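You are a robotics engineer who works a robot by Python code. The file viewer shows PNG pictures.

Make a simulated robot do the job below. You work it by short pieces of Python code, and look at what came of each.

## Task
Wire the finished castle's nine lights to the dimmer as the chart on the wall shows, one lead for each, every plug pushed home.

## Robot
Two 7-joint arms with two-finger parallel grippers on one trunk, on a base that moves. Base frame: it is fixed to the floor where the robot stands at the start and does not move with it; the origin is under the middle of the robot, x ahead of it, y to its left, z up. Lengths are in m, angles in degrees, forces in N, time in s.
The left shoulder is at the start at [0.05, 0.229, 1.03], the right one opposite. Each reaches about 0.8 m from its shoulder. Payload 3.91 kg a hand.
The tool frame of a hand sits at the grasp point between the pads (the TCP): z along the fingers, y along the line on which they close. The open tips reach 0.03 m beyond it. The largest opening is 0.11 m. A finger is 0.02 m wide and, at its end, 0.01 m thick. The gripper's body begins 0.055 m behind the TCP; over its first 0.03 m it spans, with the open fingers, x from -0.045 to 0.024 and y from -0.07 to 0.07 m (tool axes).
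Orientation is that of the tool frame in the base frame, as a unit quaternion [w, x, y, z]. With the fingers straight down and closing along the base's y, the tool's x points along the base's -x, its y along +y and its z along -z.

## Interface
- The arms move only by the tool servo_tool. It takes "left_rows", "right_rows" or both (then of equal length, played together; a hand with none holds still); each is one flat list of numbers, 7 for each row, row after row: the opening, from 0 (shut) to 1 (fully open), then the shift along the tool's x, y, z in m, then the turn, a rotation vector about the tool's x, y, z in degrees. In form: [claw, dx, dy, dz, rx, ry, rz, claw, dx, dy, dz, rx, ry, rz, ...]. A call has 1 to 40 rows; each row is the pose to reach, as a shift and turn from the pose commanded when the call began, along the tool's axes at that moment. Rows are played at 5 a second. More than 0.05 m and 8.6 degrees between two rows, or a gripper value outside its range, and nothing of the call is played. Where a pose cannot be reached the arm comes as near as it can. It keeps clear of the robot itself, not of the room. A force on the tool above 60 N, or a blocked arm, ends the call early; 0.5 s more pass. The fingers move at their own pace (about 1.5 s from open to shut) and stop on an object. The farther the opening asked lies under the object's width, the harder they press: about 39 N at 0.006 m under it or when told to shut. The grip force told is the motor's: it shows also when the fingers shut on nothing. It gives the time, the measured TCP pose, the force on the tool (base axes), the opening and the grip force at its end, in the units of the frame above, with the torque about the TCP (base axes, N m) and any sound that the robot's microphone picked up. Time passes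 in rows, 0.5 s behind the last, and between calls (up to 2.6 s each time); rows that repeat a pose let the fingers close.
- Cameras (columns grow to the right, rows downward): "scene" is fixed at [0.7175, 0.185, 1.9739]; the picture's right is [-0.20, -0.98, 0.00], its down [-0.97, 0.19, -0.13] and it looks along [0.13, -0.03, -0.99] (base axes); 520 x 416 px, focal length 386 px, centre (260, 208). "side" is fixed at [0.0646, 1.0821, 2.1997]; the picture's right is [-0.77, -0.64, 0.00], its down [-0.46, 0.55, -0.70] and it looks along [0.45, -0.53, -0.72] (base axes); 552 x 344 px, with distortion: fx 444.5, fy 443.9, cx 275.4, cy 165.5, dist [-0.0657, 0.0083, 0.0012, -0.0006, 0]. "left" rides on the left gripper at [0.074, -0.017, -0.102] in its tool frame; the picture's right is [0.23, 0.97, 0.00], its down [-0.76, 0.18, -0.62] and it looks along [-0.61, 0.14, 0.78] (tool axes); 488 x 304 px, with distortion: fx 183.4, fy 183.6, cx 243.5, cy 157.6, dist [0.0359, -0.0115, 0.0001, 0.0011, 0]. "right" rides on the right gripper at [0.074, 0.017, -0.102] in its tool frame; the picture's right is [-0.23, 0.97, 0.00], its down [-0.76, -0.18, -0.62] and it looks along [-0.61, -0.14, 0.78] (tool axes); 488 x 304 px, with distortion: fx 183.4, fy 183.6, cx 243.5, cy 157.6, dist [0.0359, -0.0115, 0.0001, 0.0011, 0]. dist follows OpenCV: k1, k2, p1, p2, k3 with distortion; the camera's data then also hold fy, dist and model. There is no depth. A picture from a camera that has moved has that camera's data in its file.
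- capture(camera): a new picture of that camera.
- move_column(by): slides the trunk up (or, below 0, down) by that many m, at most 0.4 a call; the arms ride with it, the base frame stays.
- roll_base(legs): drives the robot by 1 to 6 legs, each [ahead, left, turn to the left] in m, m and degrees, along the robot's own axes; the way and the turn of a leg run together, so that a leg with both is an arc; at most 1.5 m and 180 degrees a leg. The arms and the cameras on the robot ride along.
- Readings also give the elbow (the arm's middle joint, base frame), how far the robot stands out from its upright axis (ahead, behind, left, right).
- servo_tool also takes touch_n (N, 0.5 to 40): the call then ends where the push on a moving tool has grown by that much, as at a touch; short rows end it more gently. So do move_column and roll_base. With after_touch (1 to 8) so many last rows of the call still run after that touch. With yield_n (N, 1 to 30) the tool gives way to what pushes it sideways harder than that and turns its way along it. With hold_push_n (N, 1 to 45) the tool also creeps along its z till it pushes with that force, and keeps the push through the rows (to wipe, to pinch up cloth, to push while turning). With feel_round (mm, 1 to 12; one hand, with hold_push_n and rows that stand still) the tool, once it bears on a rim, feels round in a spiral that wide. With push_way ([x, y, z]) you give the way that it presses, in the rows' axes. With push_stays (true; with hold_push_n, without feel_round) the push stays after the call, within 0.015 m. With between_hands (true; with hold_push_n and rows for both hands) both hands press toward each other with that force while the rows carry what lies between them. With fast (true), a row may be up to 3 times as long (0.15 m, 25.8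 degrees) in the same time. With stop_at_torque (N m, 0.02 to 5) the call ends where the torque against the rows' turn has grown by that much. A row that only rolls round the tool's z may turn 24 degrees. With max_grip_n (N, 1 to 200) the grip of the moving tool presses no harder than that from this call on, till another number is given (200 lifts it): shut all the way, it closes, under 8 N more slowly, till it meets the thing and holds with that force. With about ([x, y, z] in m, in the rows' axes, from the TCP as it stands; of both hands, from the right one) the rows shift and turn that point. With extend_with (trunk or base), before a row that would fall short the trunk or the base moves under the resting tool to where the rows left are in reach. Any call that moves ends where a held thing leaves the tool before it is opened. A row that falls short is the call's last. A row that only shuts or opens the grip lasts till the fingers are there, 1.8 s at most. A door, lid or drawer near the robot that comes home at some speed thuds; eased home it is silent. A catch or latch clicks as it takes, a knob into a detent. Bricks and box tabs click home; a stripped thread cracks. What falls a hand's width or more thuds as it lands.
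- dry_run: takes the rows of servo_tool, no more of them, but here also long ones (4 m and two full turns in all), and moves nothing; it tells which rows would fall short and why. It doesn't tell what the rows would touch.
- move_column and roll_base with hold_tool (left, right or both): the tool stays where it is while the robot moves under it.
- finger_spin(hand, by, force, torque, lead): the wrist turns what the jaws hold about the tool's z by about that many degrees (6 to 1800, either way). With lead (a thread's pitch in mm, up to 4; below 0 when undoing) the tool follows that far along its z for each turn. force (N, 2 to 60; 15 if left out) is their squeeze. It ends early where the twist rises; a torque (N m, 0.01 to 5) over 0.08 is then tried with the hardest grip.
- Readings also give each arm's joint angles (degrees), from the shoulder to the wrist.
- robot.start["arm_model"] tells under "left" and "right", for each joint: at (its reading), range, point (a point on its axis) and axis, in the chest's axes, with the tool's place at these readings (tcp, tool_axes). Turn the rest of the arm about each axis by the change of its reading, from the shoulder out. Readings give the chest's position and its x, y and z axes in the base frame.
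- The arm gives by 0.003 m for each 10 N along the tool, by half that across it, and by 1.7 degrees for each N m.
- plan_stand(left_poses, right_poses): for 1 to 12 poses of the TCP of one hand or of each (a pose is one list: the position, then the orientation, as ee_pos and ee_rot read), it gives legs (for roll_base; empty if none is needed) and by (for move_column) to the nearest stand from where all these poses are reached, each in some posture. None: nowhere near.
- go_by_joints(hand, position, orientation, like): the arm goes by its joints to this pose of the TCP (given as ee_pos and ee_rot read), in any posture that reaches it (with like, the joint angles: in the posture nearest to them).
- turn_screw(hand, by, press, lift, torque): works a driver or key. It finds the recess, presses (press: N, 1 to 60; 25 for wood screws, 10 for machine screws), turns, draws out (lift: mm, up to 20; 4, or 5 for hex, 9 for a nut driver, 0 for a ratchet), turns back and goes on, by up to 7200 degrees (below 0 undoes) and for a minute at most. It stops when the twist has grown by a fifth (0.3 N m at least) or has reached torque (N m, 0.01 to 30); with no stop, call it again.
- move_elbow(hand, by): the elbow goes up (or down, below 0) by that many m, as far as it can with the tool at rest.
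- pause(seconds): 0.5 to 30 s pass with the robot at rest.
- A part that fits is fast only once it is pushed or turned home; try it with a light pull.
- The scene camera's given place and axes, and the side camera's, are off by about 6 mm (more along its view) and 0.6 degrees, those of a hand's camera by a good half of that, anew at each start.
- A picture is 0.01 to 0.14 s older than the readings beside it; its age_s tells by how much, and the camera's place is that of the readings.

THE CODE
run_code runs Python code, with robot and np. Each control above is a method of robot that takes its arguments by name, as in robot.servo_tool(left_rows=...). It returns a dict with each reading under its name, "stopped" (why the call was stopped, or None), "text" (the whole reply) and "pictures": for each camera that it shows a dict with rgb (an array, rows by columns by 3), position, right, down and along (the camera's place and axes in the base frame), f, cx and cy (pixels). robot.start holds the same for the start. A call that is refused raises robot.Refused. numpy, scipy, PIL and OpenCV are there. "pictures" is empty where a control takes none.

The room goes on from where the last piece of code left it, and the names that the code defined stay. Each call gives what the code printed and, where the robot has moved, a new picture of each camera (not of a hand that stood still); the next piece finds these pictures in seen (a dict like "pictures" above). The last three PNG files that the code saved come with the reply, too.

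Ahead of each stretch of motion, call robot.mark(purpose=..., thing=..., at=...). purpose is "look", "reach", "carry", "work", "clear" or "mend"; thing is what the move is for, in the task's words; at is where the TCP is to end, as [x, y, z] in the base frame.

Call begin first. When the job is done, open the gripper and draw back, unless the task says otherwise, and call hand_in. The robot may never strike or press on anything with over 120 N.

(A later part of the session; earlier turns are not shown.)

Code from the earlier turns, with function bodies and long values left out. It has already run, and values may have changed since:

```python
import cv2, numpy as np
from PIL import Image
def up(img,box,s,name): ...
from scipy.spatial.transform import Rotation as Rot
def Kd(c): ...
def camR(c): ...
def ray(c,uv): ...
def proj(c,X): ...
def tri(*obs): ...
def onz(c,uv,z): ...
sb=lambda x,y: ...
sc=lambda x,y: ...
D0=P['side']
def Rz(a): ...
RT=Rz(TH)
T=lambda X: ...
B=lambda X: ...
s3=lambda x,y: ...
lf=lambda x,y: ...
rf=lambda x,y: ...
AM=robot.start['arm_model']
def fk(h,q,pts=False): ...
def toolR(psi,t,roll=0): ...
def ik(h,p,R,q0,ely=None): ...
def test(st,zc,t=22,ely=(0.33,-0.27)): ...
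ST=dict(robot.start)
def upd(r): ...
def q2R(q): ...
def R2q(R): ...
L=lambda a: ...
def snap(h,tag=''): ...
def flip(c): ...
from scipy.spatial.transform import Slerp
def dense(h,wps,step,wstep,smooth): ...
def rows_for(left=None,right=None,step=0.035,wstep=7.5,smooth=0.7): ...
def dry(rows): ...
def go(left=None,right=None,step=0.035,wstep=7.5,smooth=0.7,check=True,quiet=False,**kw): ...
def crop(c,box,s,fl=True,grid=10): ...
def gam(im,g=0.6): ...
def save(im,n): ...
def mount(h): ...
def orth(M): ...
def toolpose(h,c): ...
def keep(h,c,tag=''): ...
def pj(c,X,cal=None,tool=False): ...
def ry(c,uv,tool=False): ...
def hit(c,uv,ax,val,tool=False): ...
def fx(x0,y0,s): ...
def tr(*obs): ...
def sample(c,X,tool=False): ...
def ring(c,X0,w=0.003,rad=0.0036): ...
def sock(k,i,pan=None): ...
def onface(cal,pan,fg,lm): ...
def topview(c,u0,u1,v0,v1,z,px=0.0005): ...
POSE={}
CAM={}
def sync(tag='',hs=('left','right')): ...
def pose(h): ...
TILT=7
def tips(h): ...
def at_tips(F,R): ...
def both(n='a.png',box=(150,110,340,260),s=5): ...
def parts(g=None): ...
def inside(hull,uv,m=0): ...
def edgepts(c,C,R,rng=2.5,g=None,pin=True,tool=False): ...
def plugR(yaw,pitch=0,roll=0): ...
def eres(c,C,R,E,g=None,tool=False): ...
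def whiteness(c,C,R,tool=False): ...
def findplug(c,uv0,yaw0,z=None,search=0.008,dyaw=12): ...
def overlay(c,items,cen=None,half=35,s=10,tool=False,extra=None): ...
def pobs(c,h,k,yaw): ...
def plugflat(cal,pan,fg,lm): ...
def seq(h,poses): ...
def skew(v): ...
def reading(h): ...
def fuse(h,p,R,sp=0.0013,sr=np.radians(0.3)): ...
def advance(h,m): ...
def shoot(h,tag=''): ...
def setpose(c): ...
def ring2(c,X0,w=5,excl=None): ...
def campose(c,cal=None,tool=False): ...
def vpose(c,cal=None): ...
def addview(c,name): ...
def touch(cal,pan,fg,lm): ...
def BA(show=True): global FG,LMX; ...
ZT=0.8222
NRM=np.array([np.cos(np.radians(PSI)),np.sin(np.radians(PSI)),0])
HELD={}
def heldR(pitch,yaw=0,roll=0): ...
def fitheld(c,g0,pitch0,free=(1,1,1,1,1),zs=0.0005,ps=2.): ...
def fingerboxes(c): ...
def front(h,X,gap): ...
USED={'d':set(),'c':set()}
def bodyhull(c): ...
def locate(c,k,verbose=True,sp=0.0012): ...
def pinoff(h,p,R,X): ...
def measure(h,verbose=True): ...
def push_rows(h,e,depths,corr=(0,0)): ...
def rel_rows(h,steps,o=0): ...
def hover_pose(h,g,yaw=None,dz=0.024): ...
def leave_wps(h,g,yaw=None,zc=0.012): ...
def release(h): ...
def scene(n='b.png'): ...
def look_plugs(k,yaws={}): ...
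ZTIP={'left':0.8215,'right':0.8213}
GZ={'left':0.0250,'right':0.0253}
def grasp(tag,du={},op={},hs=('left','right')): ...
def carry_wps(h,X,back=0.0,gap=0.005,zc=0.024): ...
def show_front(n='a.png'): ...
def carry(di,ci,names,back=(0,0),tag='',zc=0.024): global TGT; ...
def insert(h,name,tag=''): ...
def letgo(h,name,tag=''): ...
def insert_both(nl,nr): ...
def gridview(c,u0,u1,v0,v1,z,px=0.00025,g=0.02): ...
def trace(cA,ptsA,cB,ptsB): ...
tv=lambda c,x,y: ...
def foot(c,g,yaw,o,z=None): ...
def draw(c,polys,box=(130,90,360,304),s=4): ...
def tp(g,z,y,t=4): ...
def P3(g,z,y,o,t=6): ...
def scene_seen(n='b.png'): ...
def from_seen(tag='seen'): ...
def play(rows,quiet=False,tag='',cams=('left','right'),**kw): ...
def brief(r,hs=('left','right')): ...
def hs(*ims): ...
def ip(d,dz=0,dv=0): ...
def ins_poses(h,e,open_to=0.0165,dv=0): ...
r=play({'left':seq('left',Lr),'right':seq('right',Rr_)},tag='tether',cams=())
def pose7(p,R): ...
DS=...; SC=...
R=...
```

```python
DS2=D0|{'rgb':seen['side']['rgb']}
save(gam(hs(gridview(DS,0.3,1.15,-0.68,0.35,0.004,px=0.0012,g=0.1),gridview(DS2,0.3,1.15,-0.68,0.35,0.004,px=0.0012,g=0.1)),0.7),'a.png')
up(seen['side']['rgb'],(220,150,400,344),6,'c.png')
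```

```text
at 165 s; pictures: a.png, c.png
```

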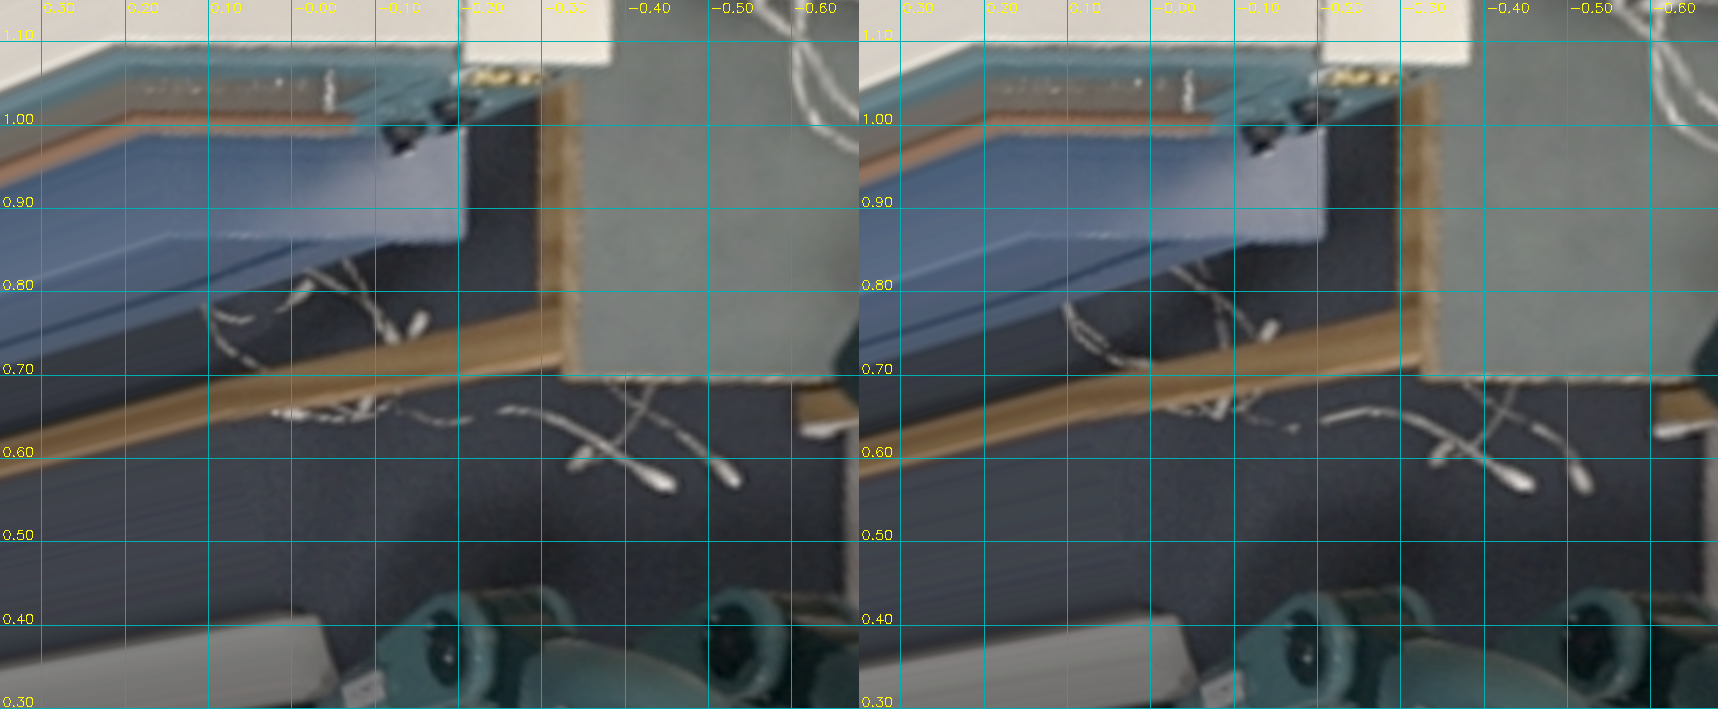

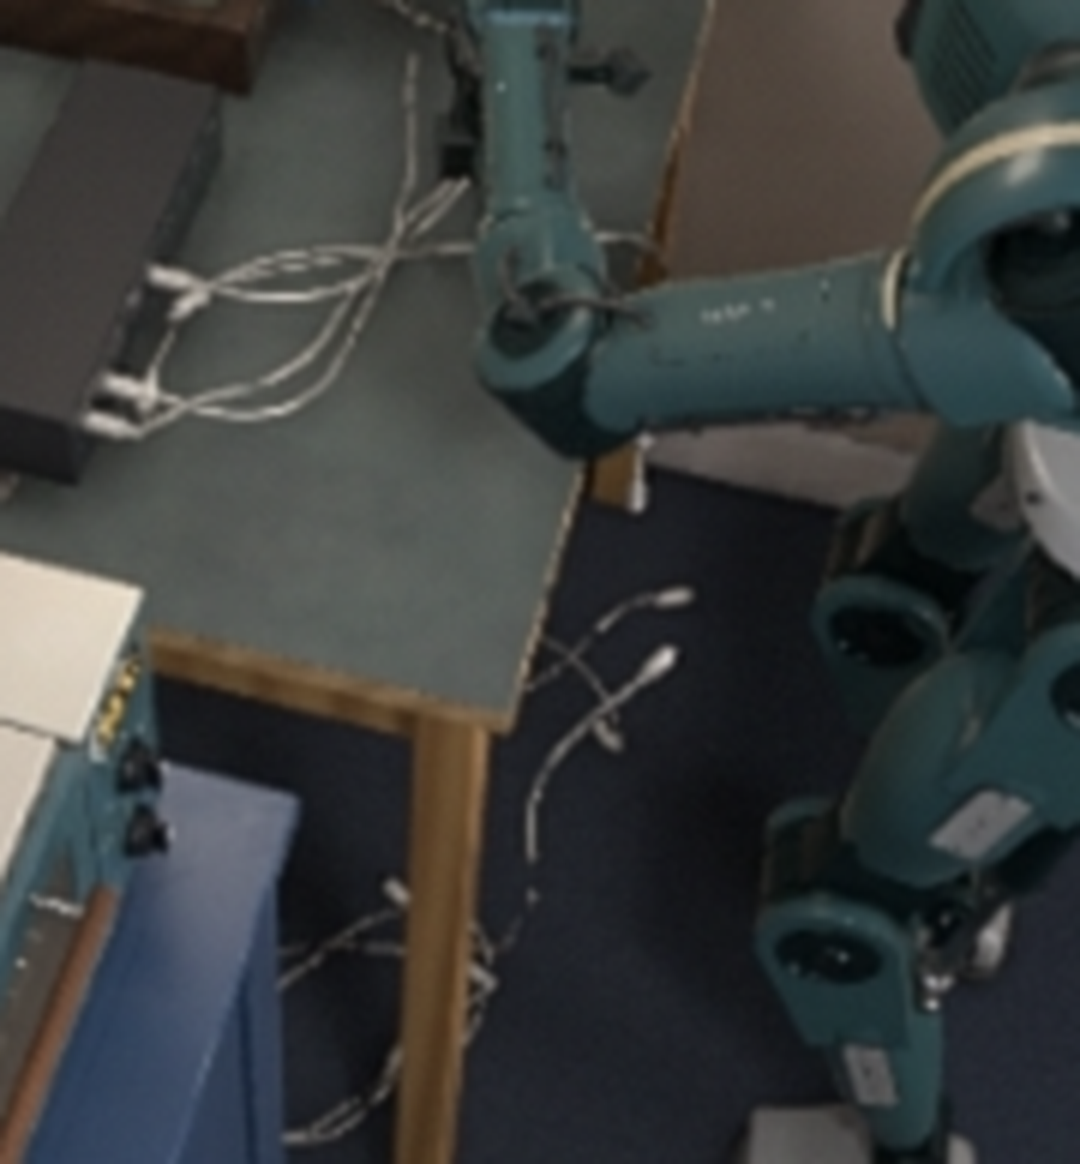

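```python
def TP(g,psi,t,roll=0,o=None,st=None):
    R=toolR(psi,t,roll);w=(at_tips(g,R),R,o);return w if st is None else w+(st,)
p,R=POSE['right']
r=play({'right':seq('right',[(p-NRM*0.001,R,0.018)])},cams=(),quiet=True)
p,R=POSE['right']
wr=[(p+[-0.003,0,0.022],R,None,0.012),(p+[-0.04,-0.01,0.05],R),TP((0.72,-0.50,0.93),-50,7,0,0.03)]
wl=[TP((0.705,-0.19,0.865),20,2,0,0,0.012),TP((0.645,-0.12,1.02),10,0,-20,0,0.018),TP((0.635,-0.14,1.16),0,0,-42,0,0.018)]
robot.mark(purpose="mend",thing="leads five and six, out from under the wired leads",at=L(B(wl[-1][0])))
r=go(left=wl,right=wr,tag='lift56',cams=())
```

```text
t=175.9 stopped=None
 left tips=[ 0.6341 -0.1398  1.1595] rd-est=[-1.2  0.2 -0.7] F=[ 0.6  0.1 -0.6] open=0.0021 grip=39.5 elbow=[0.62 0.24 1.13] q=[ 61  28 -46 131  86 -86  92]
 right tips=[ 0.7205 -0.4998  0.9308] rd-est=[0.6 0.5 1.5] F=[-0.7  0.5  0.4] open=0.0327 grip=0.1 elbow=[ 0.44 -0.54  1.03] q=[  13   39   -2  110   37 -115   62]
 {'stops so far': '1, the hardest at 88 N'}
at 176 s; pictures: scene, right, left, side
```

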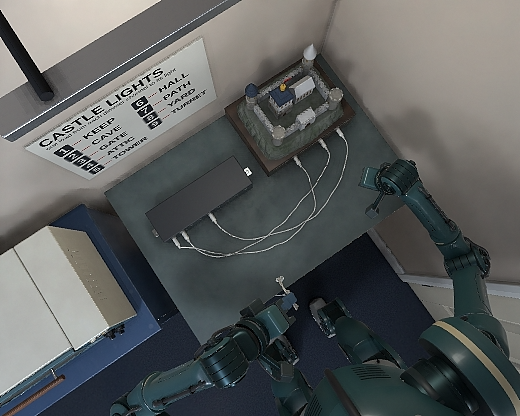

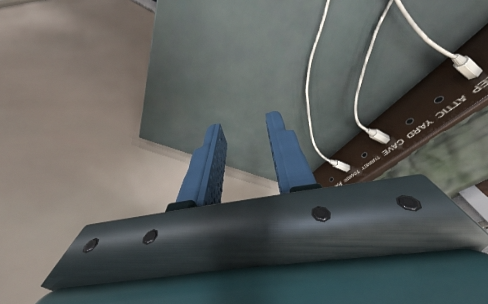

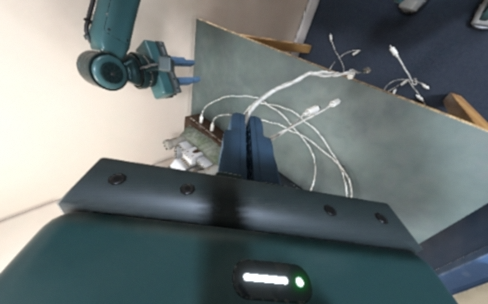

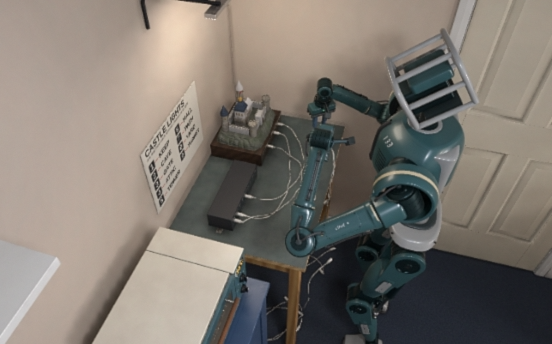

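```python
Image.fromarray(seen['scene']['rgb']).resize((1040,832),Image.LANCZOS).save('a.png')
Image.fromarray(seen['side']['rgb']).resize((1104,688),Image.LANCZOS).save('b.png')
Image.fromarray(np.hstack([seen['left']['rgb'],seen['right']['rgb']])).resize((1952,608),Image.LANCZOS).save('c.png')
```

```text
at 176 s; pictures: a.png, b.png, c.png
```

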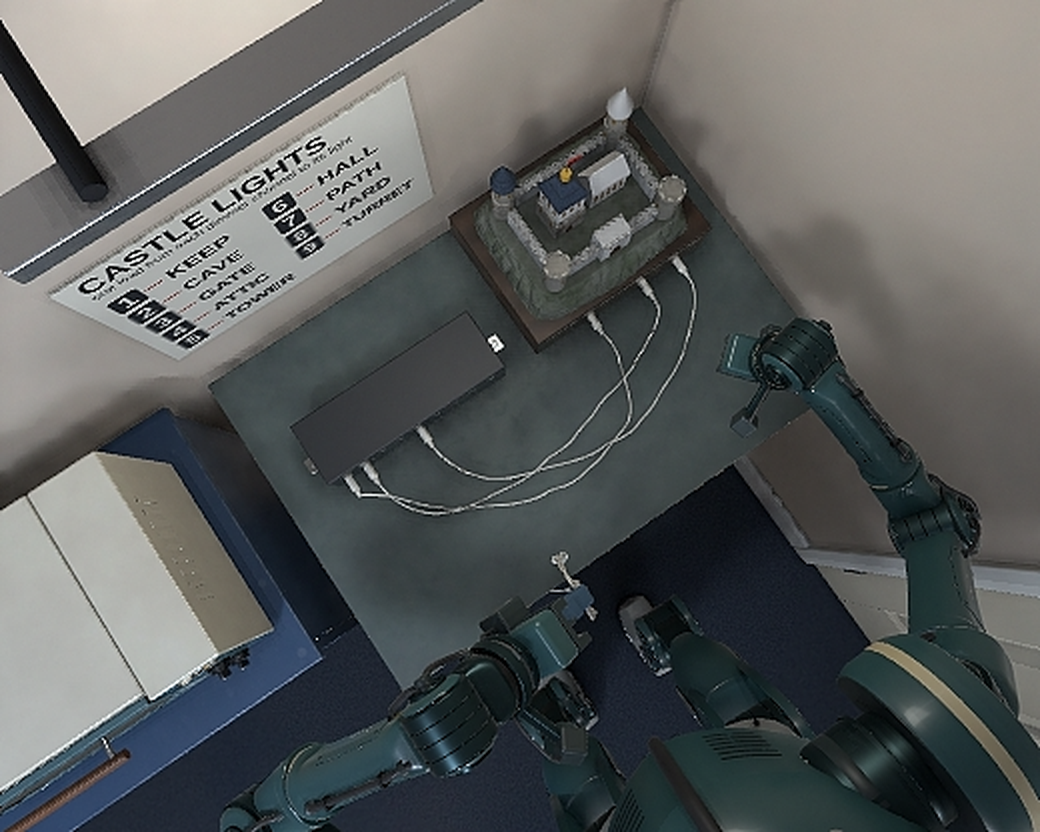

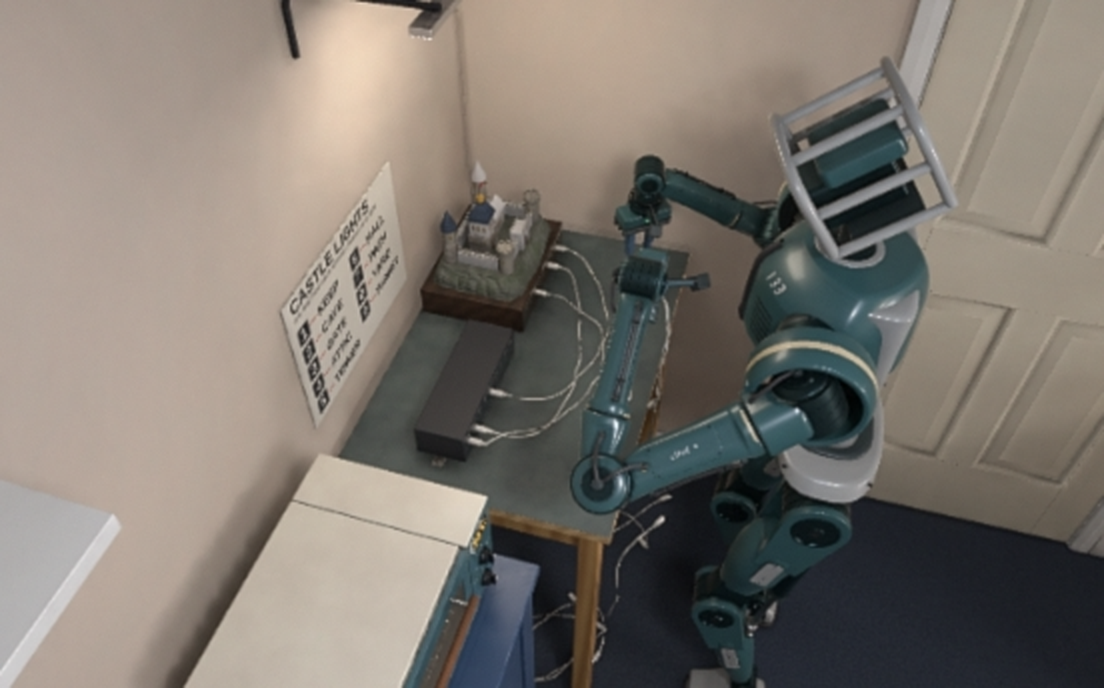

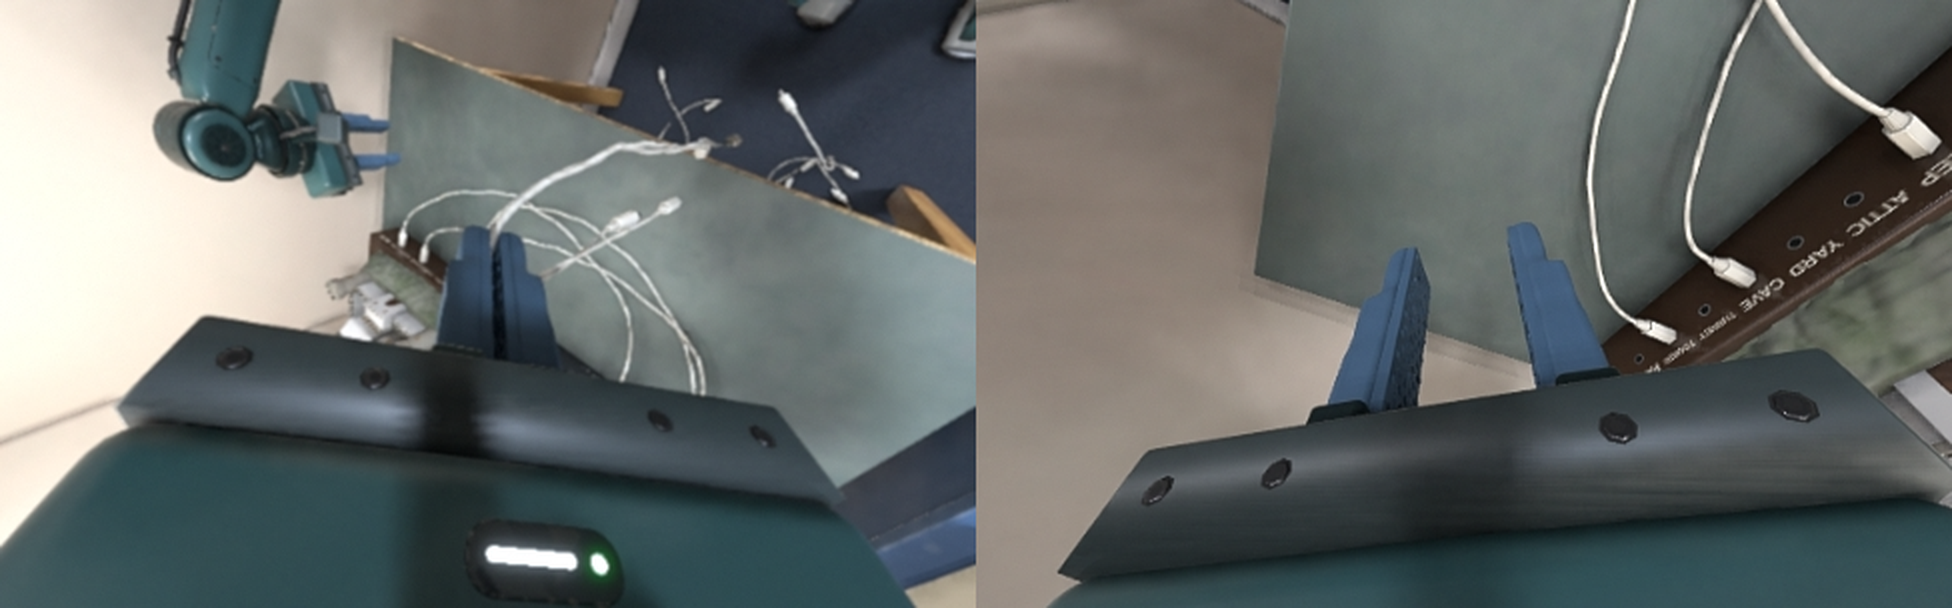

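```python
cs=dict(seen['scene']);cs['h']='scene'
save(gridview(cs,0.56,0.95,-0.68,0.17,ZT+0.004,px=0.0006,g=0.05),'a.png')
from_seen()
cl=CAM['left']
up(cs['rgb'],(240,255,330,335),10,'b.png')
up(cl['rgb'],(220,30,440,160),6,'c.png')
print(tips('left'),tips('right'))
```

```text
[ 0.6341 -0.1398  1.1595] [ 0.7205 -0.4998  0.9308]
at 176 s; pictures: a.png, b.png, c.png
```

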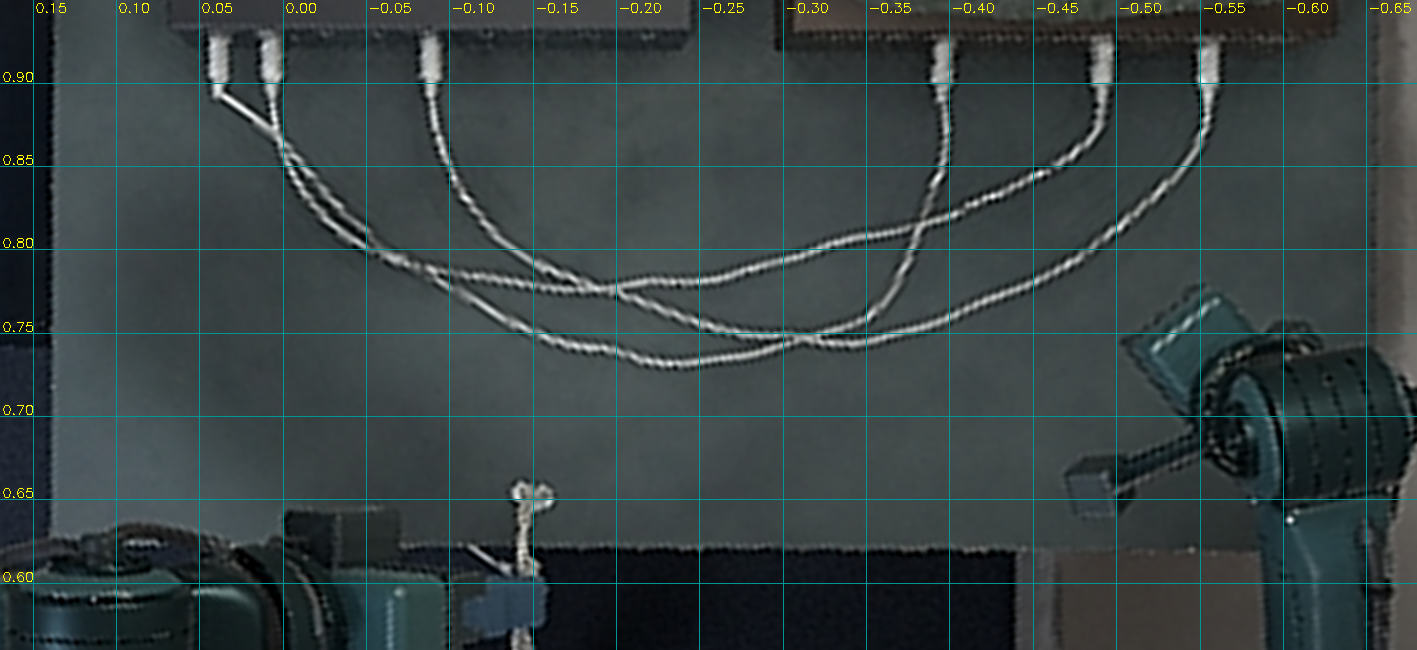

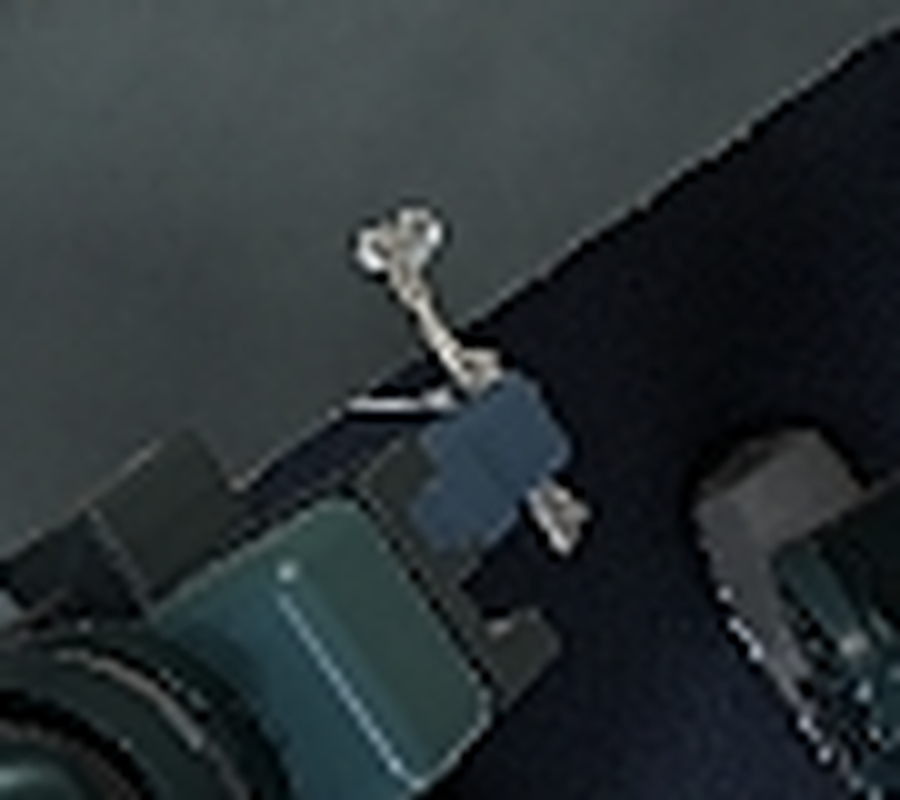

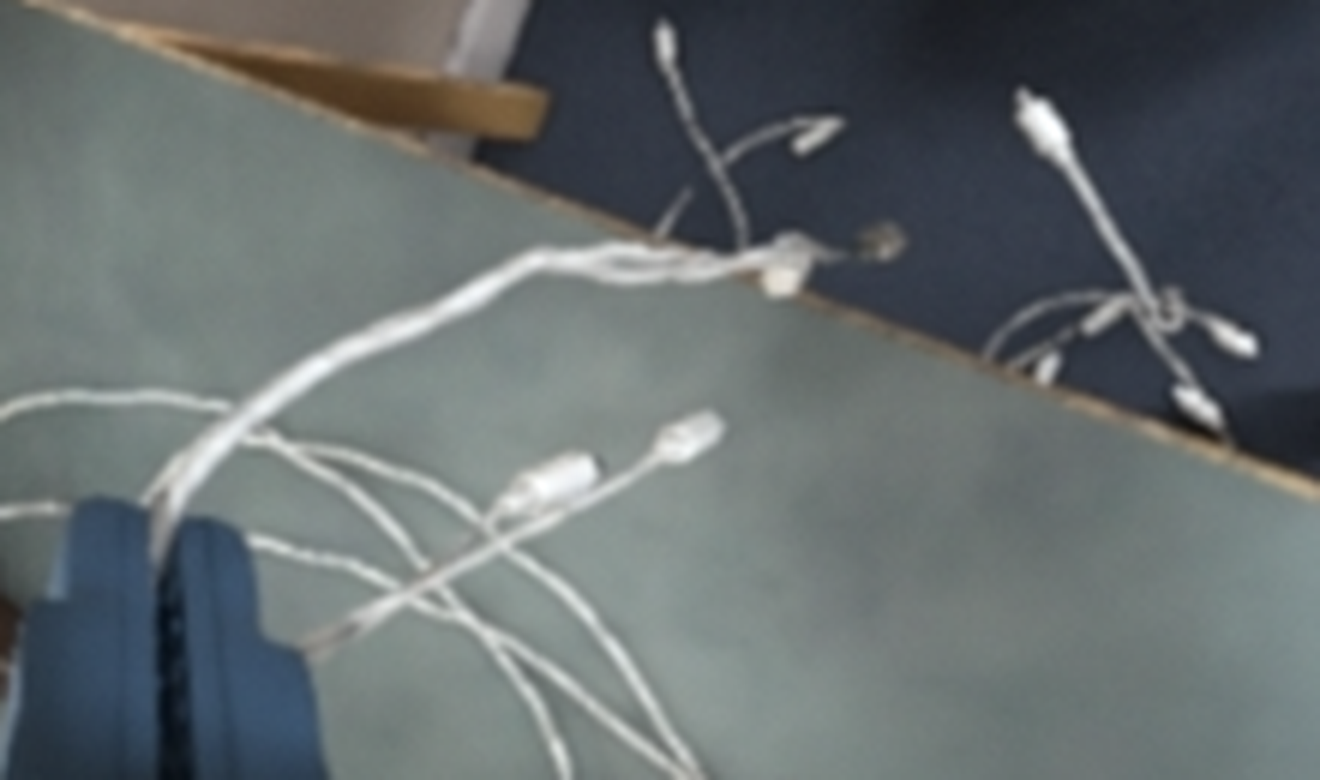

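```python
wl=[TP([0.634,-0.205,1.262],0,0,-50,None,0.03),TP([0.694,-0.285,1.268],0,0,-56,None,0.02)]
rows=rows_for(left=wl);print(len(rows['left']),dry(rows))
wl2=wl+[TP([0.694,-0.215,1.215],0,0,-48,None,0.025),TP([0.70,-0.05,1.06],0,0,-25,None,0.025),TP([0.715,0.125,0.895],0,4,0,None,0.025)]
rows=rows_for(left=wl2);print(len(rows['left']),dry(rows))
```

```text
11 every row is in reach
32 every row is in reach
at 181 s; pictures: scene, right, side
```

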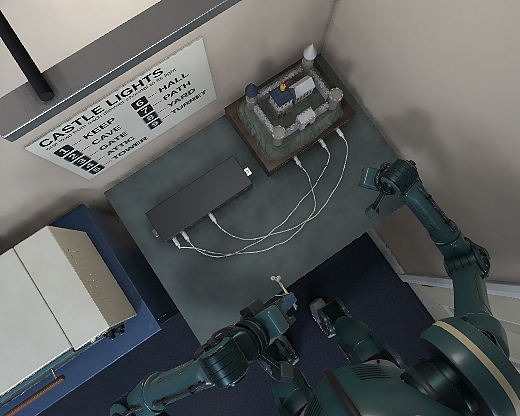

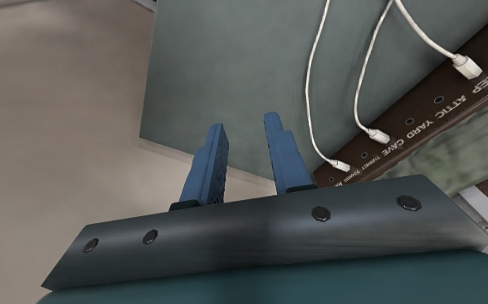

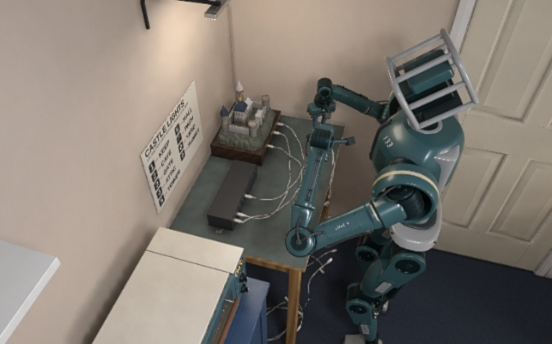

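```python
robot.mark(purpose="mend",thing="two loose leads, back over the table",at=L(B(wl[-1][0])))
r=go(left=wl,check=False,cams=())
```

```text
t=184.8 stopped=None
 left tips=[ 0.6931 -0.2843  1.268 ] rd-est=[-1.6  1.1 -0.2] F=[-0.1  1.   0. ] open=0.0017 grip=39.1 elbow=[0.67 0.12 1.19] q=[ 74   4 -47 103  81 -76  89]
 {'stops so far': '1, the hardest at 88 N'}
at 185 s; pictures: scene, left, side
```

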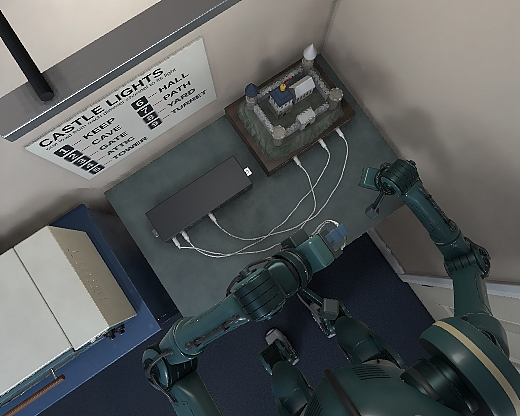

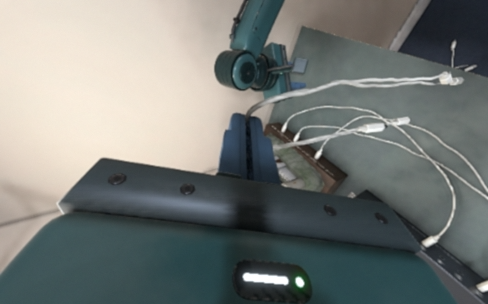

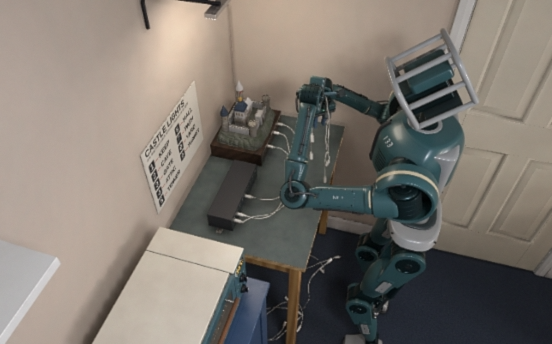

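```python
from_seen();cl=CAM['left'];cd=D0|{'rgb':seen['side']['rgb']}
up(cl['rgb'],(330,50,488,160),8,'a.png')
up(cd['rgb'],(290,90,360,200),9,'b.png')
```

```text
at 185 s; pictures: a.png, b.png
```

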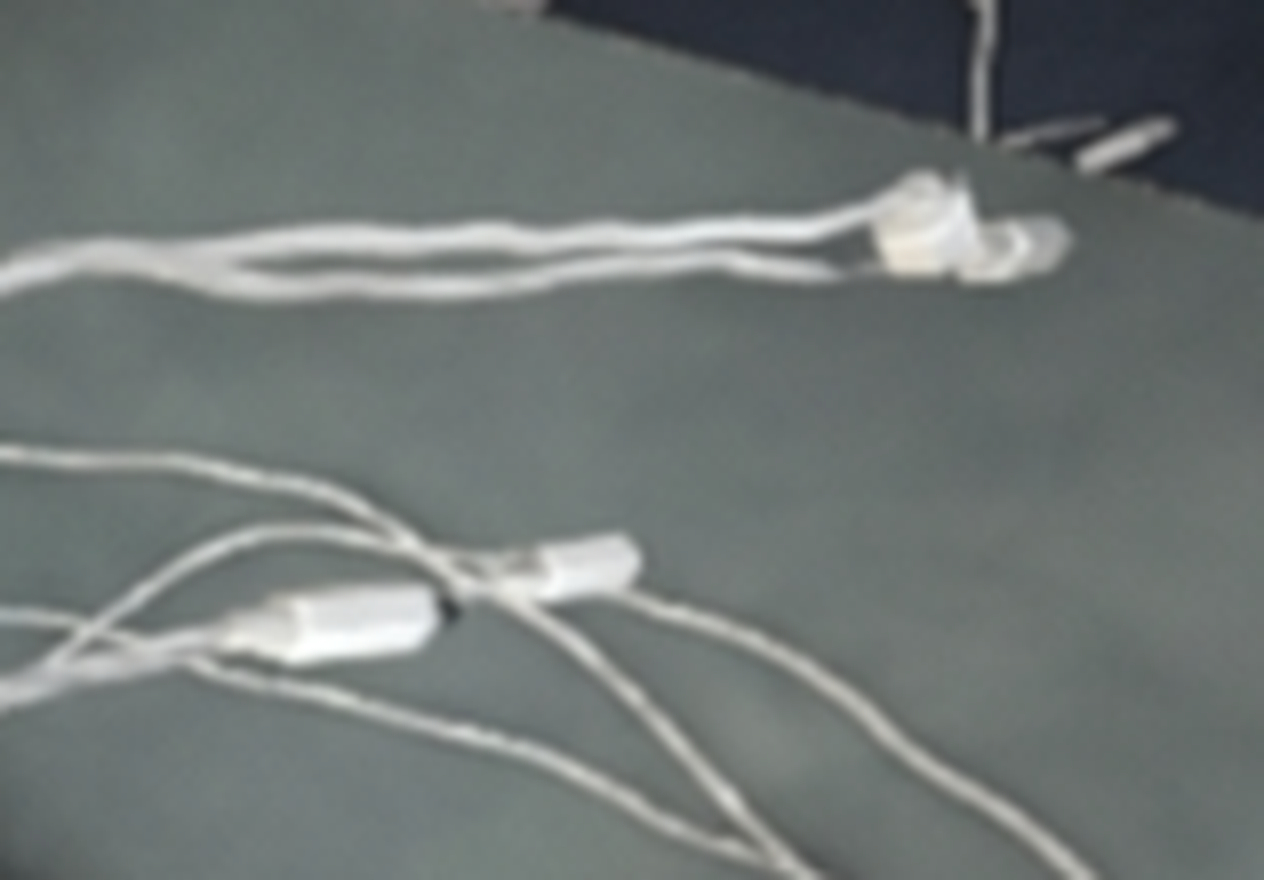

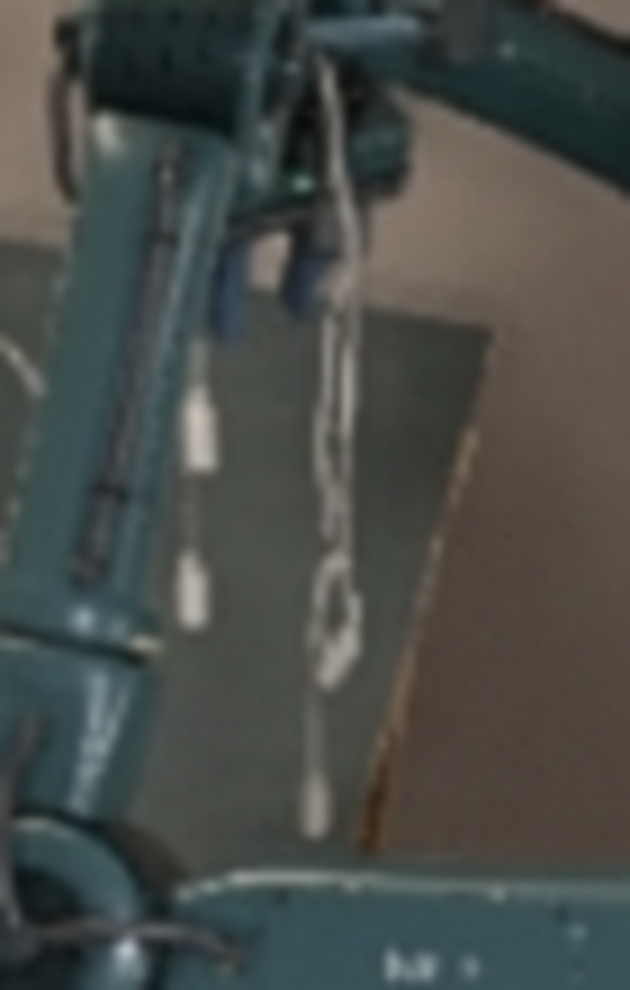

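```python
def px(box,s): return lambda x,y:np.array([box[0]+x/s-.5,box[1]+y/s-.5])
a=px((330,50),8);b=px((290,90),9)
for n,(p,q) in {'5L':((365,625),(200,440)),'6L':((590,568),(192,598)),'6R':((925,238),(338,662)),'5R':((1030,245),(315,810))}.items():
    print(n,tr((cl,a(*p)),(cd,b(*q))))
```

```text
5L (array([ 0.7023, -0.2524,  1.0769]), [0.0001, 0.0001])
6L (array([ 0.6999, -0.2495,  0.9879]), [0.0, 0.0])
6R (array([ 0.6354, -0.247 ,  0.9696]), [0.0015, 0.0015])
5R (array([ 0.6363, -0.2477,  0.8734]), [0.0, 0.0])
at 185 s; pictures: none, as the robot has not moved
```

```python
wl=[TP([0.722,-0.262,1.252],0,0,-53,None,0.016),TP([0.724,-0.195,1.205],0,0,-46,None,0.02),TP([0.726,-0.05,1.085],0,0,-28,None,0.022),TP([0.745,0.12,0.915],0,3,-5,None,0.022)]
pf,Rf=hover_pose('right',(0.667,-0.245),-90,0.034)
wr=[TP([0.705,-0.46,0.915],-62,7,0,0.026),TP([0.68,-0.33,0.885],-85,7,0,0.024),(pf,Rf,0.024)]
robot.mark(purpose="mend",thing="two loose leads, laid out on the table; right hand to the outermost plug",at=L(B(wl[-1][0])))
r=go(left=wl,right=wr,cams=())
```

```text
t=192.5 stopped=None
 left tips=[0.7449 0.1196 0.9146] rd-est=[-0.2 -0.5 -0.4] F=[-0.4 -0.2  0.2] open=0.002 grip=39.1 elbow=[0.52 0.35 1.13] q=[ 46  53 -59 109  66 -86  48]
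 right tips=[ 0.6666 -0.241   0.8572] rd-est=[-0.4 -0.   1.9] F=[ 0.6 -0.3  0.8] open=0.025 grip=0.0 elbow=[ 0.51 -0.46  1.01] q=[  28   25  -54  111   36 -112  149]
 {'stops so far': '1, the hardest at 88 N'}
at 193 s; pictures: scene, right, left, side
```

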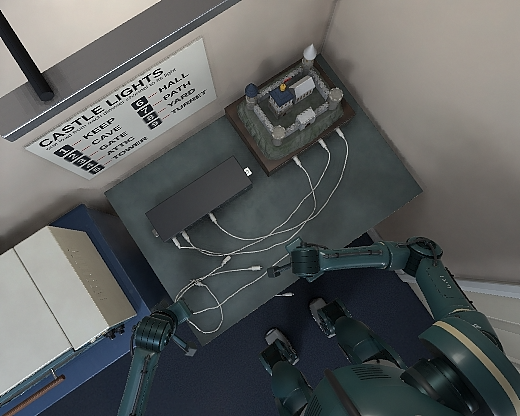

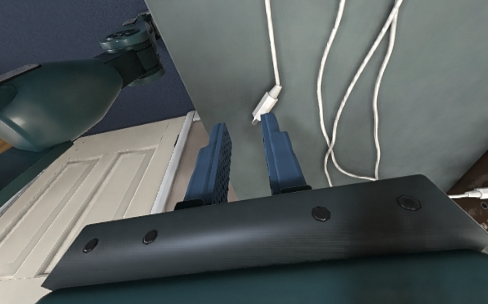

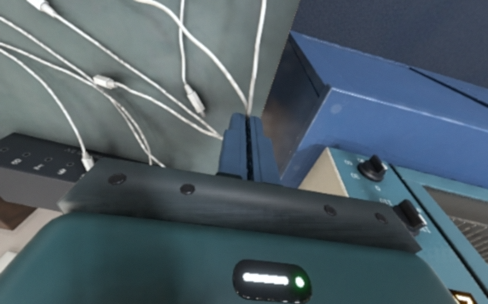

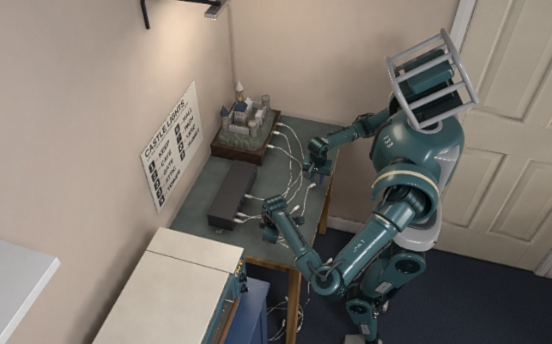

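```python
from_seen();cl=CAM['left'];cr=CAM['right'];cs=dict(seen['scene']);cs['h']='scene'
save(gridview(cs,0.58,0.95,-0.40,0.2,ZT+0.004,px=0.0005,g=0.05),'a.png')
save(gridview(cr,0.62,0.76,-0.30,-0.10,ZT+0.005,px=0.0002,g=0.02),'b.png')
save(gridview(cl,0.60,0.90,-0.20,0.2,ZT+0.004,px=0.0004,g=0.05),'c.png')
```

```text
at 193 s; pictures: a.png, b.png, c.png
```

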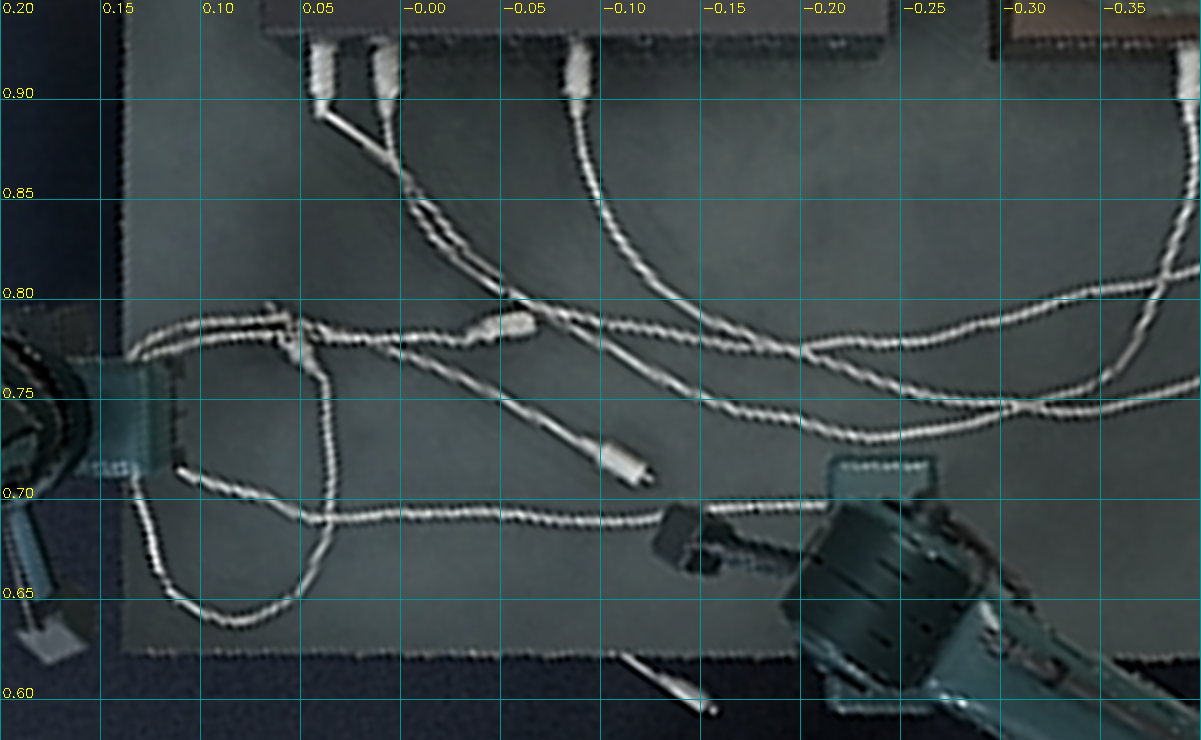

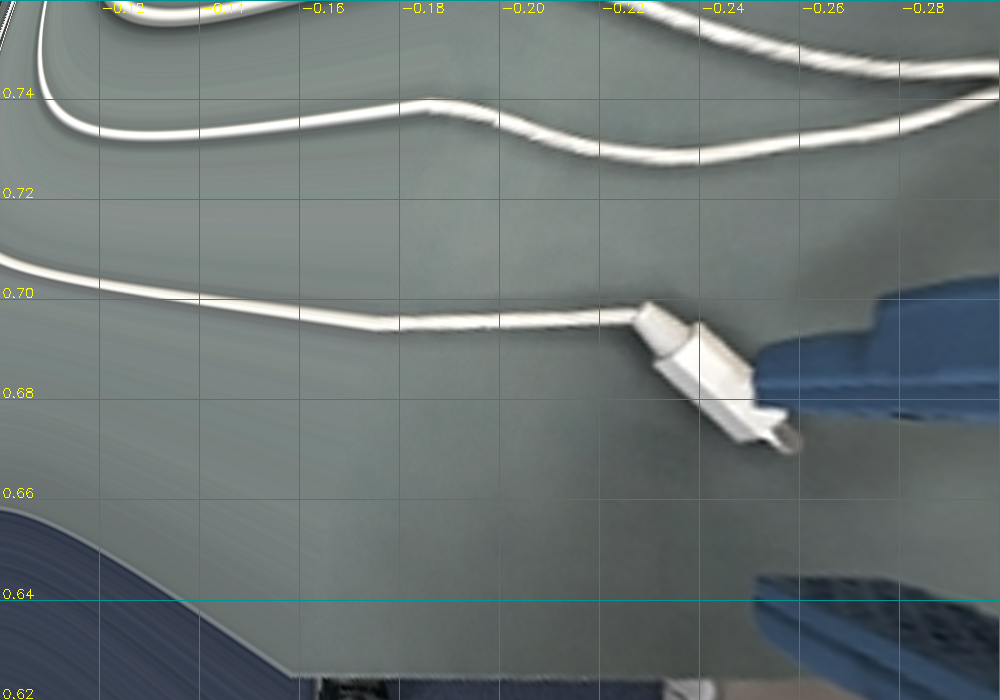

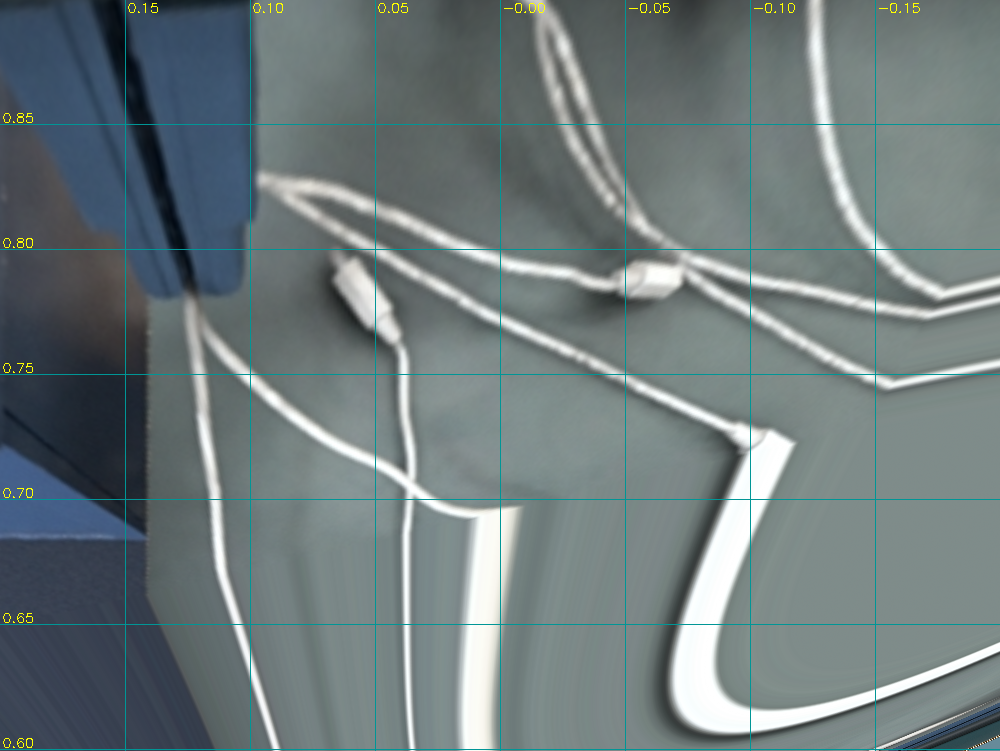

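```python
C,y,q=findplug(cr,(0.683,-0.242),np.radians(-135),search=0.004);print(C,np.degrees(y),q)
save(overlay(cr,[(C,plugR(y))],half=30,s=10),'a.png')
print(AM['right']['range'])
def chestTF():
    A=np.array(ST['chest axes']).T;return np.array(ST['chest position']),A
def ikT(h,p,R,q0=None,ely=None):
    c,A=chestTF();q0=np.array(ST[h+'_joint angles']) if q0 is None else q0
    q,e,el=ik(h,A.T@(B(p)-c),A.T@RT@R,q0,ely)
    t,Rq=fk(h,q);er=np.degrees(np.linalg.norm(Rot.from_matrix(Rq@(A.T@RT@R).T).as_rotvec()))
    return np.round(q),round(e,4),round(er,1),np.round(T(c+A@el),2)
print(ikT('right',*POSE['right']))
for ps in(-110,-120,-128,-135):
    print(ps,ikT('right',*tp(C,0.8213,ps,7)))
```

```text
[ 0.6836 -0.2436  0.8274] -131.93263895735646 (78, 0.45, np.float64(0.04))
[[-66.0, 170.0], [-23.0, 147.0], [-147.0, 147.0], [2.0, 144.0], [-164.0, 164.0], [-115.0, 115.0], [-172.0, 172.0]]
(array([  28.,   25.,  -54.,  112.,   35., -111.,  149.]), np.float64(0.0), np.float64(0.0), array([ 0.51, -0.46,  1.01]))
-110 (array([  25.,   22.,  -50.,  102.,   31., -108.,  161.]), np.float64(0.0), np.float64(0.0), array([ 0.5 , -0.45,  1.  ]))
-120 (array([  23.,   20.,  -47.,  102.,   30., -109.,  169.]), np.float64(0.0), np.float64(0.0), array([ 0.49, -0.44,  0.99]))
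-128 (array([  19.,   15.,  -40.,  101.,   23., -112.,  170.]), np.float64(0.0), np.float64(0.0), array([ 0.48, -0.41,  0.98]))
-135 (array([  15.,   11.,  -33.,  101.,   17., -113.,  170.]), np.float64(0.0026), np.float64(0.9), array([ 0.46, -0.39,  0.97]))
at 193 s; pictures: a.png
```

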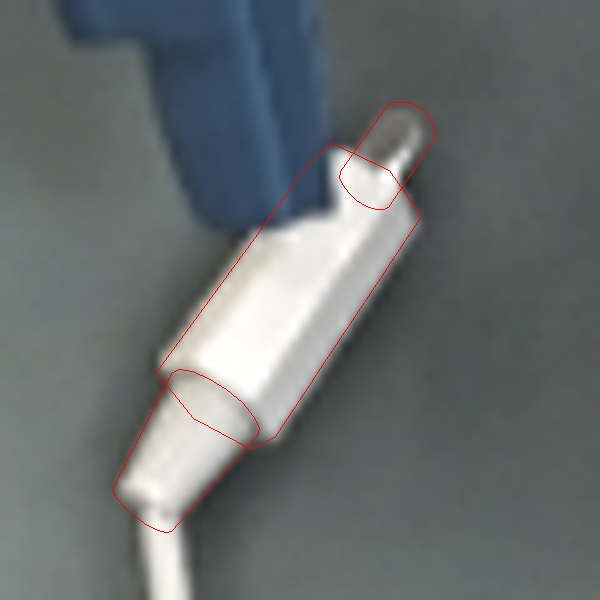

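```python
def grasp1(h,C,y,psi=None,o=0.026,tag='',zt=None,back=0.0037,fit=True):
    psi=np.degrees(y) if psi is None else psi
    R=toolR(psi,TILT);d=np.array([np.cos(np.radians(psi)),np.sin(np.radians(psi)),0]);F=C-back*d
    t0=tips(h);z1=ZTIP[h] if zt is None else zt;R0=POSE[h][1]
    sl=Slerp([0,1],Rot.from_matrix([R0,R]));ps=[]
    for s,k in zip((0.15,0.42,0.7,0.9,1,1),(0.5,0.9,1,1,1,1)):
        Rk=sl(k).as_matrix();xy=t0[:2]+(F[:2]-t0[:2])*k
        ps.append((at_tips([xy[0],xy[1],t0[2]+(z1-t0[2])*s],Rk),Rk,o))
    r=play({h:seq(h,ps+[(ps[-1][0],R,0)])},tag=tag,cams=(h,) if fit else ())
    if fit: heldfit(h)
    return r
def heldfit(h,n='a.png',g0=-0.0043):
    x,m,e=fitheld(CAM[h],np.array([g0,0,GZ[h]]),TILT-0.3,zs=0.0002);print(' held',h,x,m,round(e,2))
    HELD[h]=(np.array([x[0],0,GZ[h]]),TILT-0.3)
    save(gam(overlay(CAM[h],[(HELD[h][0],heldR(HELD[h][1]))],tool=True,half=30,s=10)),n)
pf,Rf=hover_pose('right',C,-121,0.022)
robot.mark(purpose="reach",thing="plug of the lead for channel 7",at=L(B(tp(C,0.8213,-121,7)[0])))
r=go(right=[(pf,Rf,0.027)],check=False,cams=('right',))
C2,y2,q=findplug(CAM['right'],C[:2],y,search=0.008);print(C2,np.degrees(y2),q)
if q[0]>35 and q[1]<0.7 and np.linalg.norm(C2-C)<0.006 and not r['stopped']:
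    r=grasp1('right',C2,y2,psi=max(np.degrees(y2),-122),o=0.027)
else: save(overlay(CAM['right'],[(C2,plugR(y2))],half=40,s=10),'a.png')
```

```text
t=196.0 stopped=None
 right tips=[ 0.6857 -0.2399  0.8448] rd-est=[0.4 0.7 1.5] F=[ 0.4 -0.4  0.9] open=0.0264 grip=0.0 elbow=[ 0.51 -0.43  0.99] q=[  25   19  -46  104   32 -114  171]
 {'stops so far': '1, the hardest at 88 N'}
[ 0.6969 -0.2532  0.8274] -112.18897280382515 (31, 0.42, np.float64(0.01))
at 197 s; pictures: scene, right, side, a.png
```

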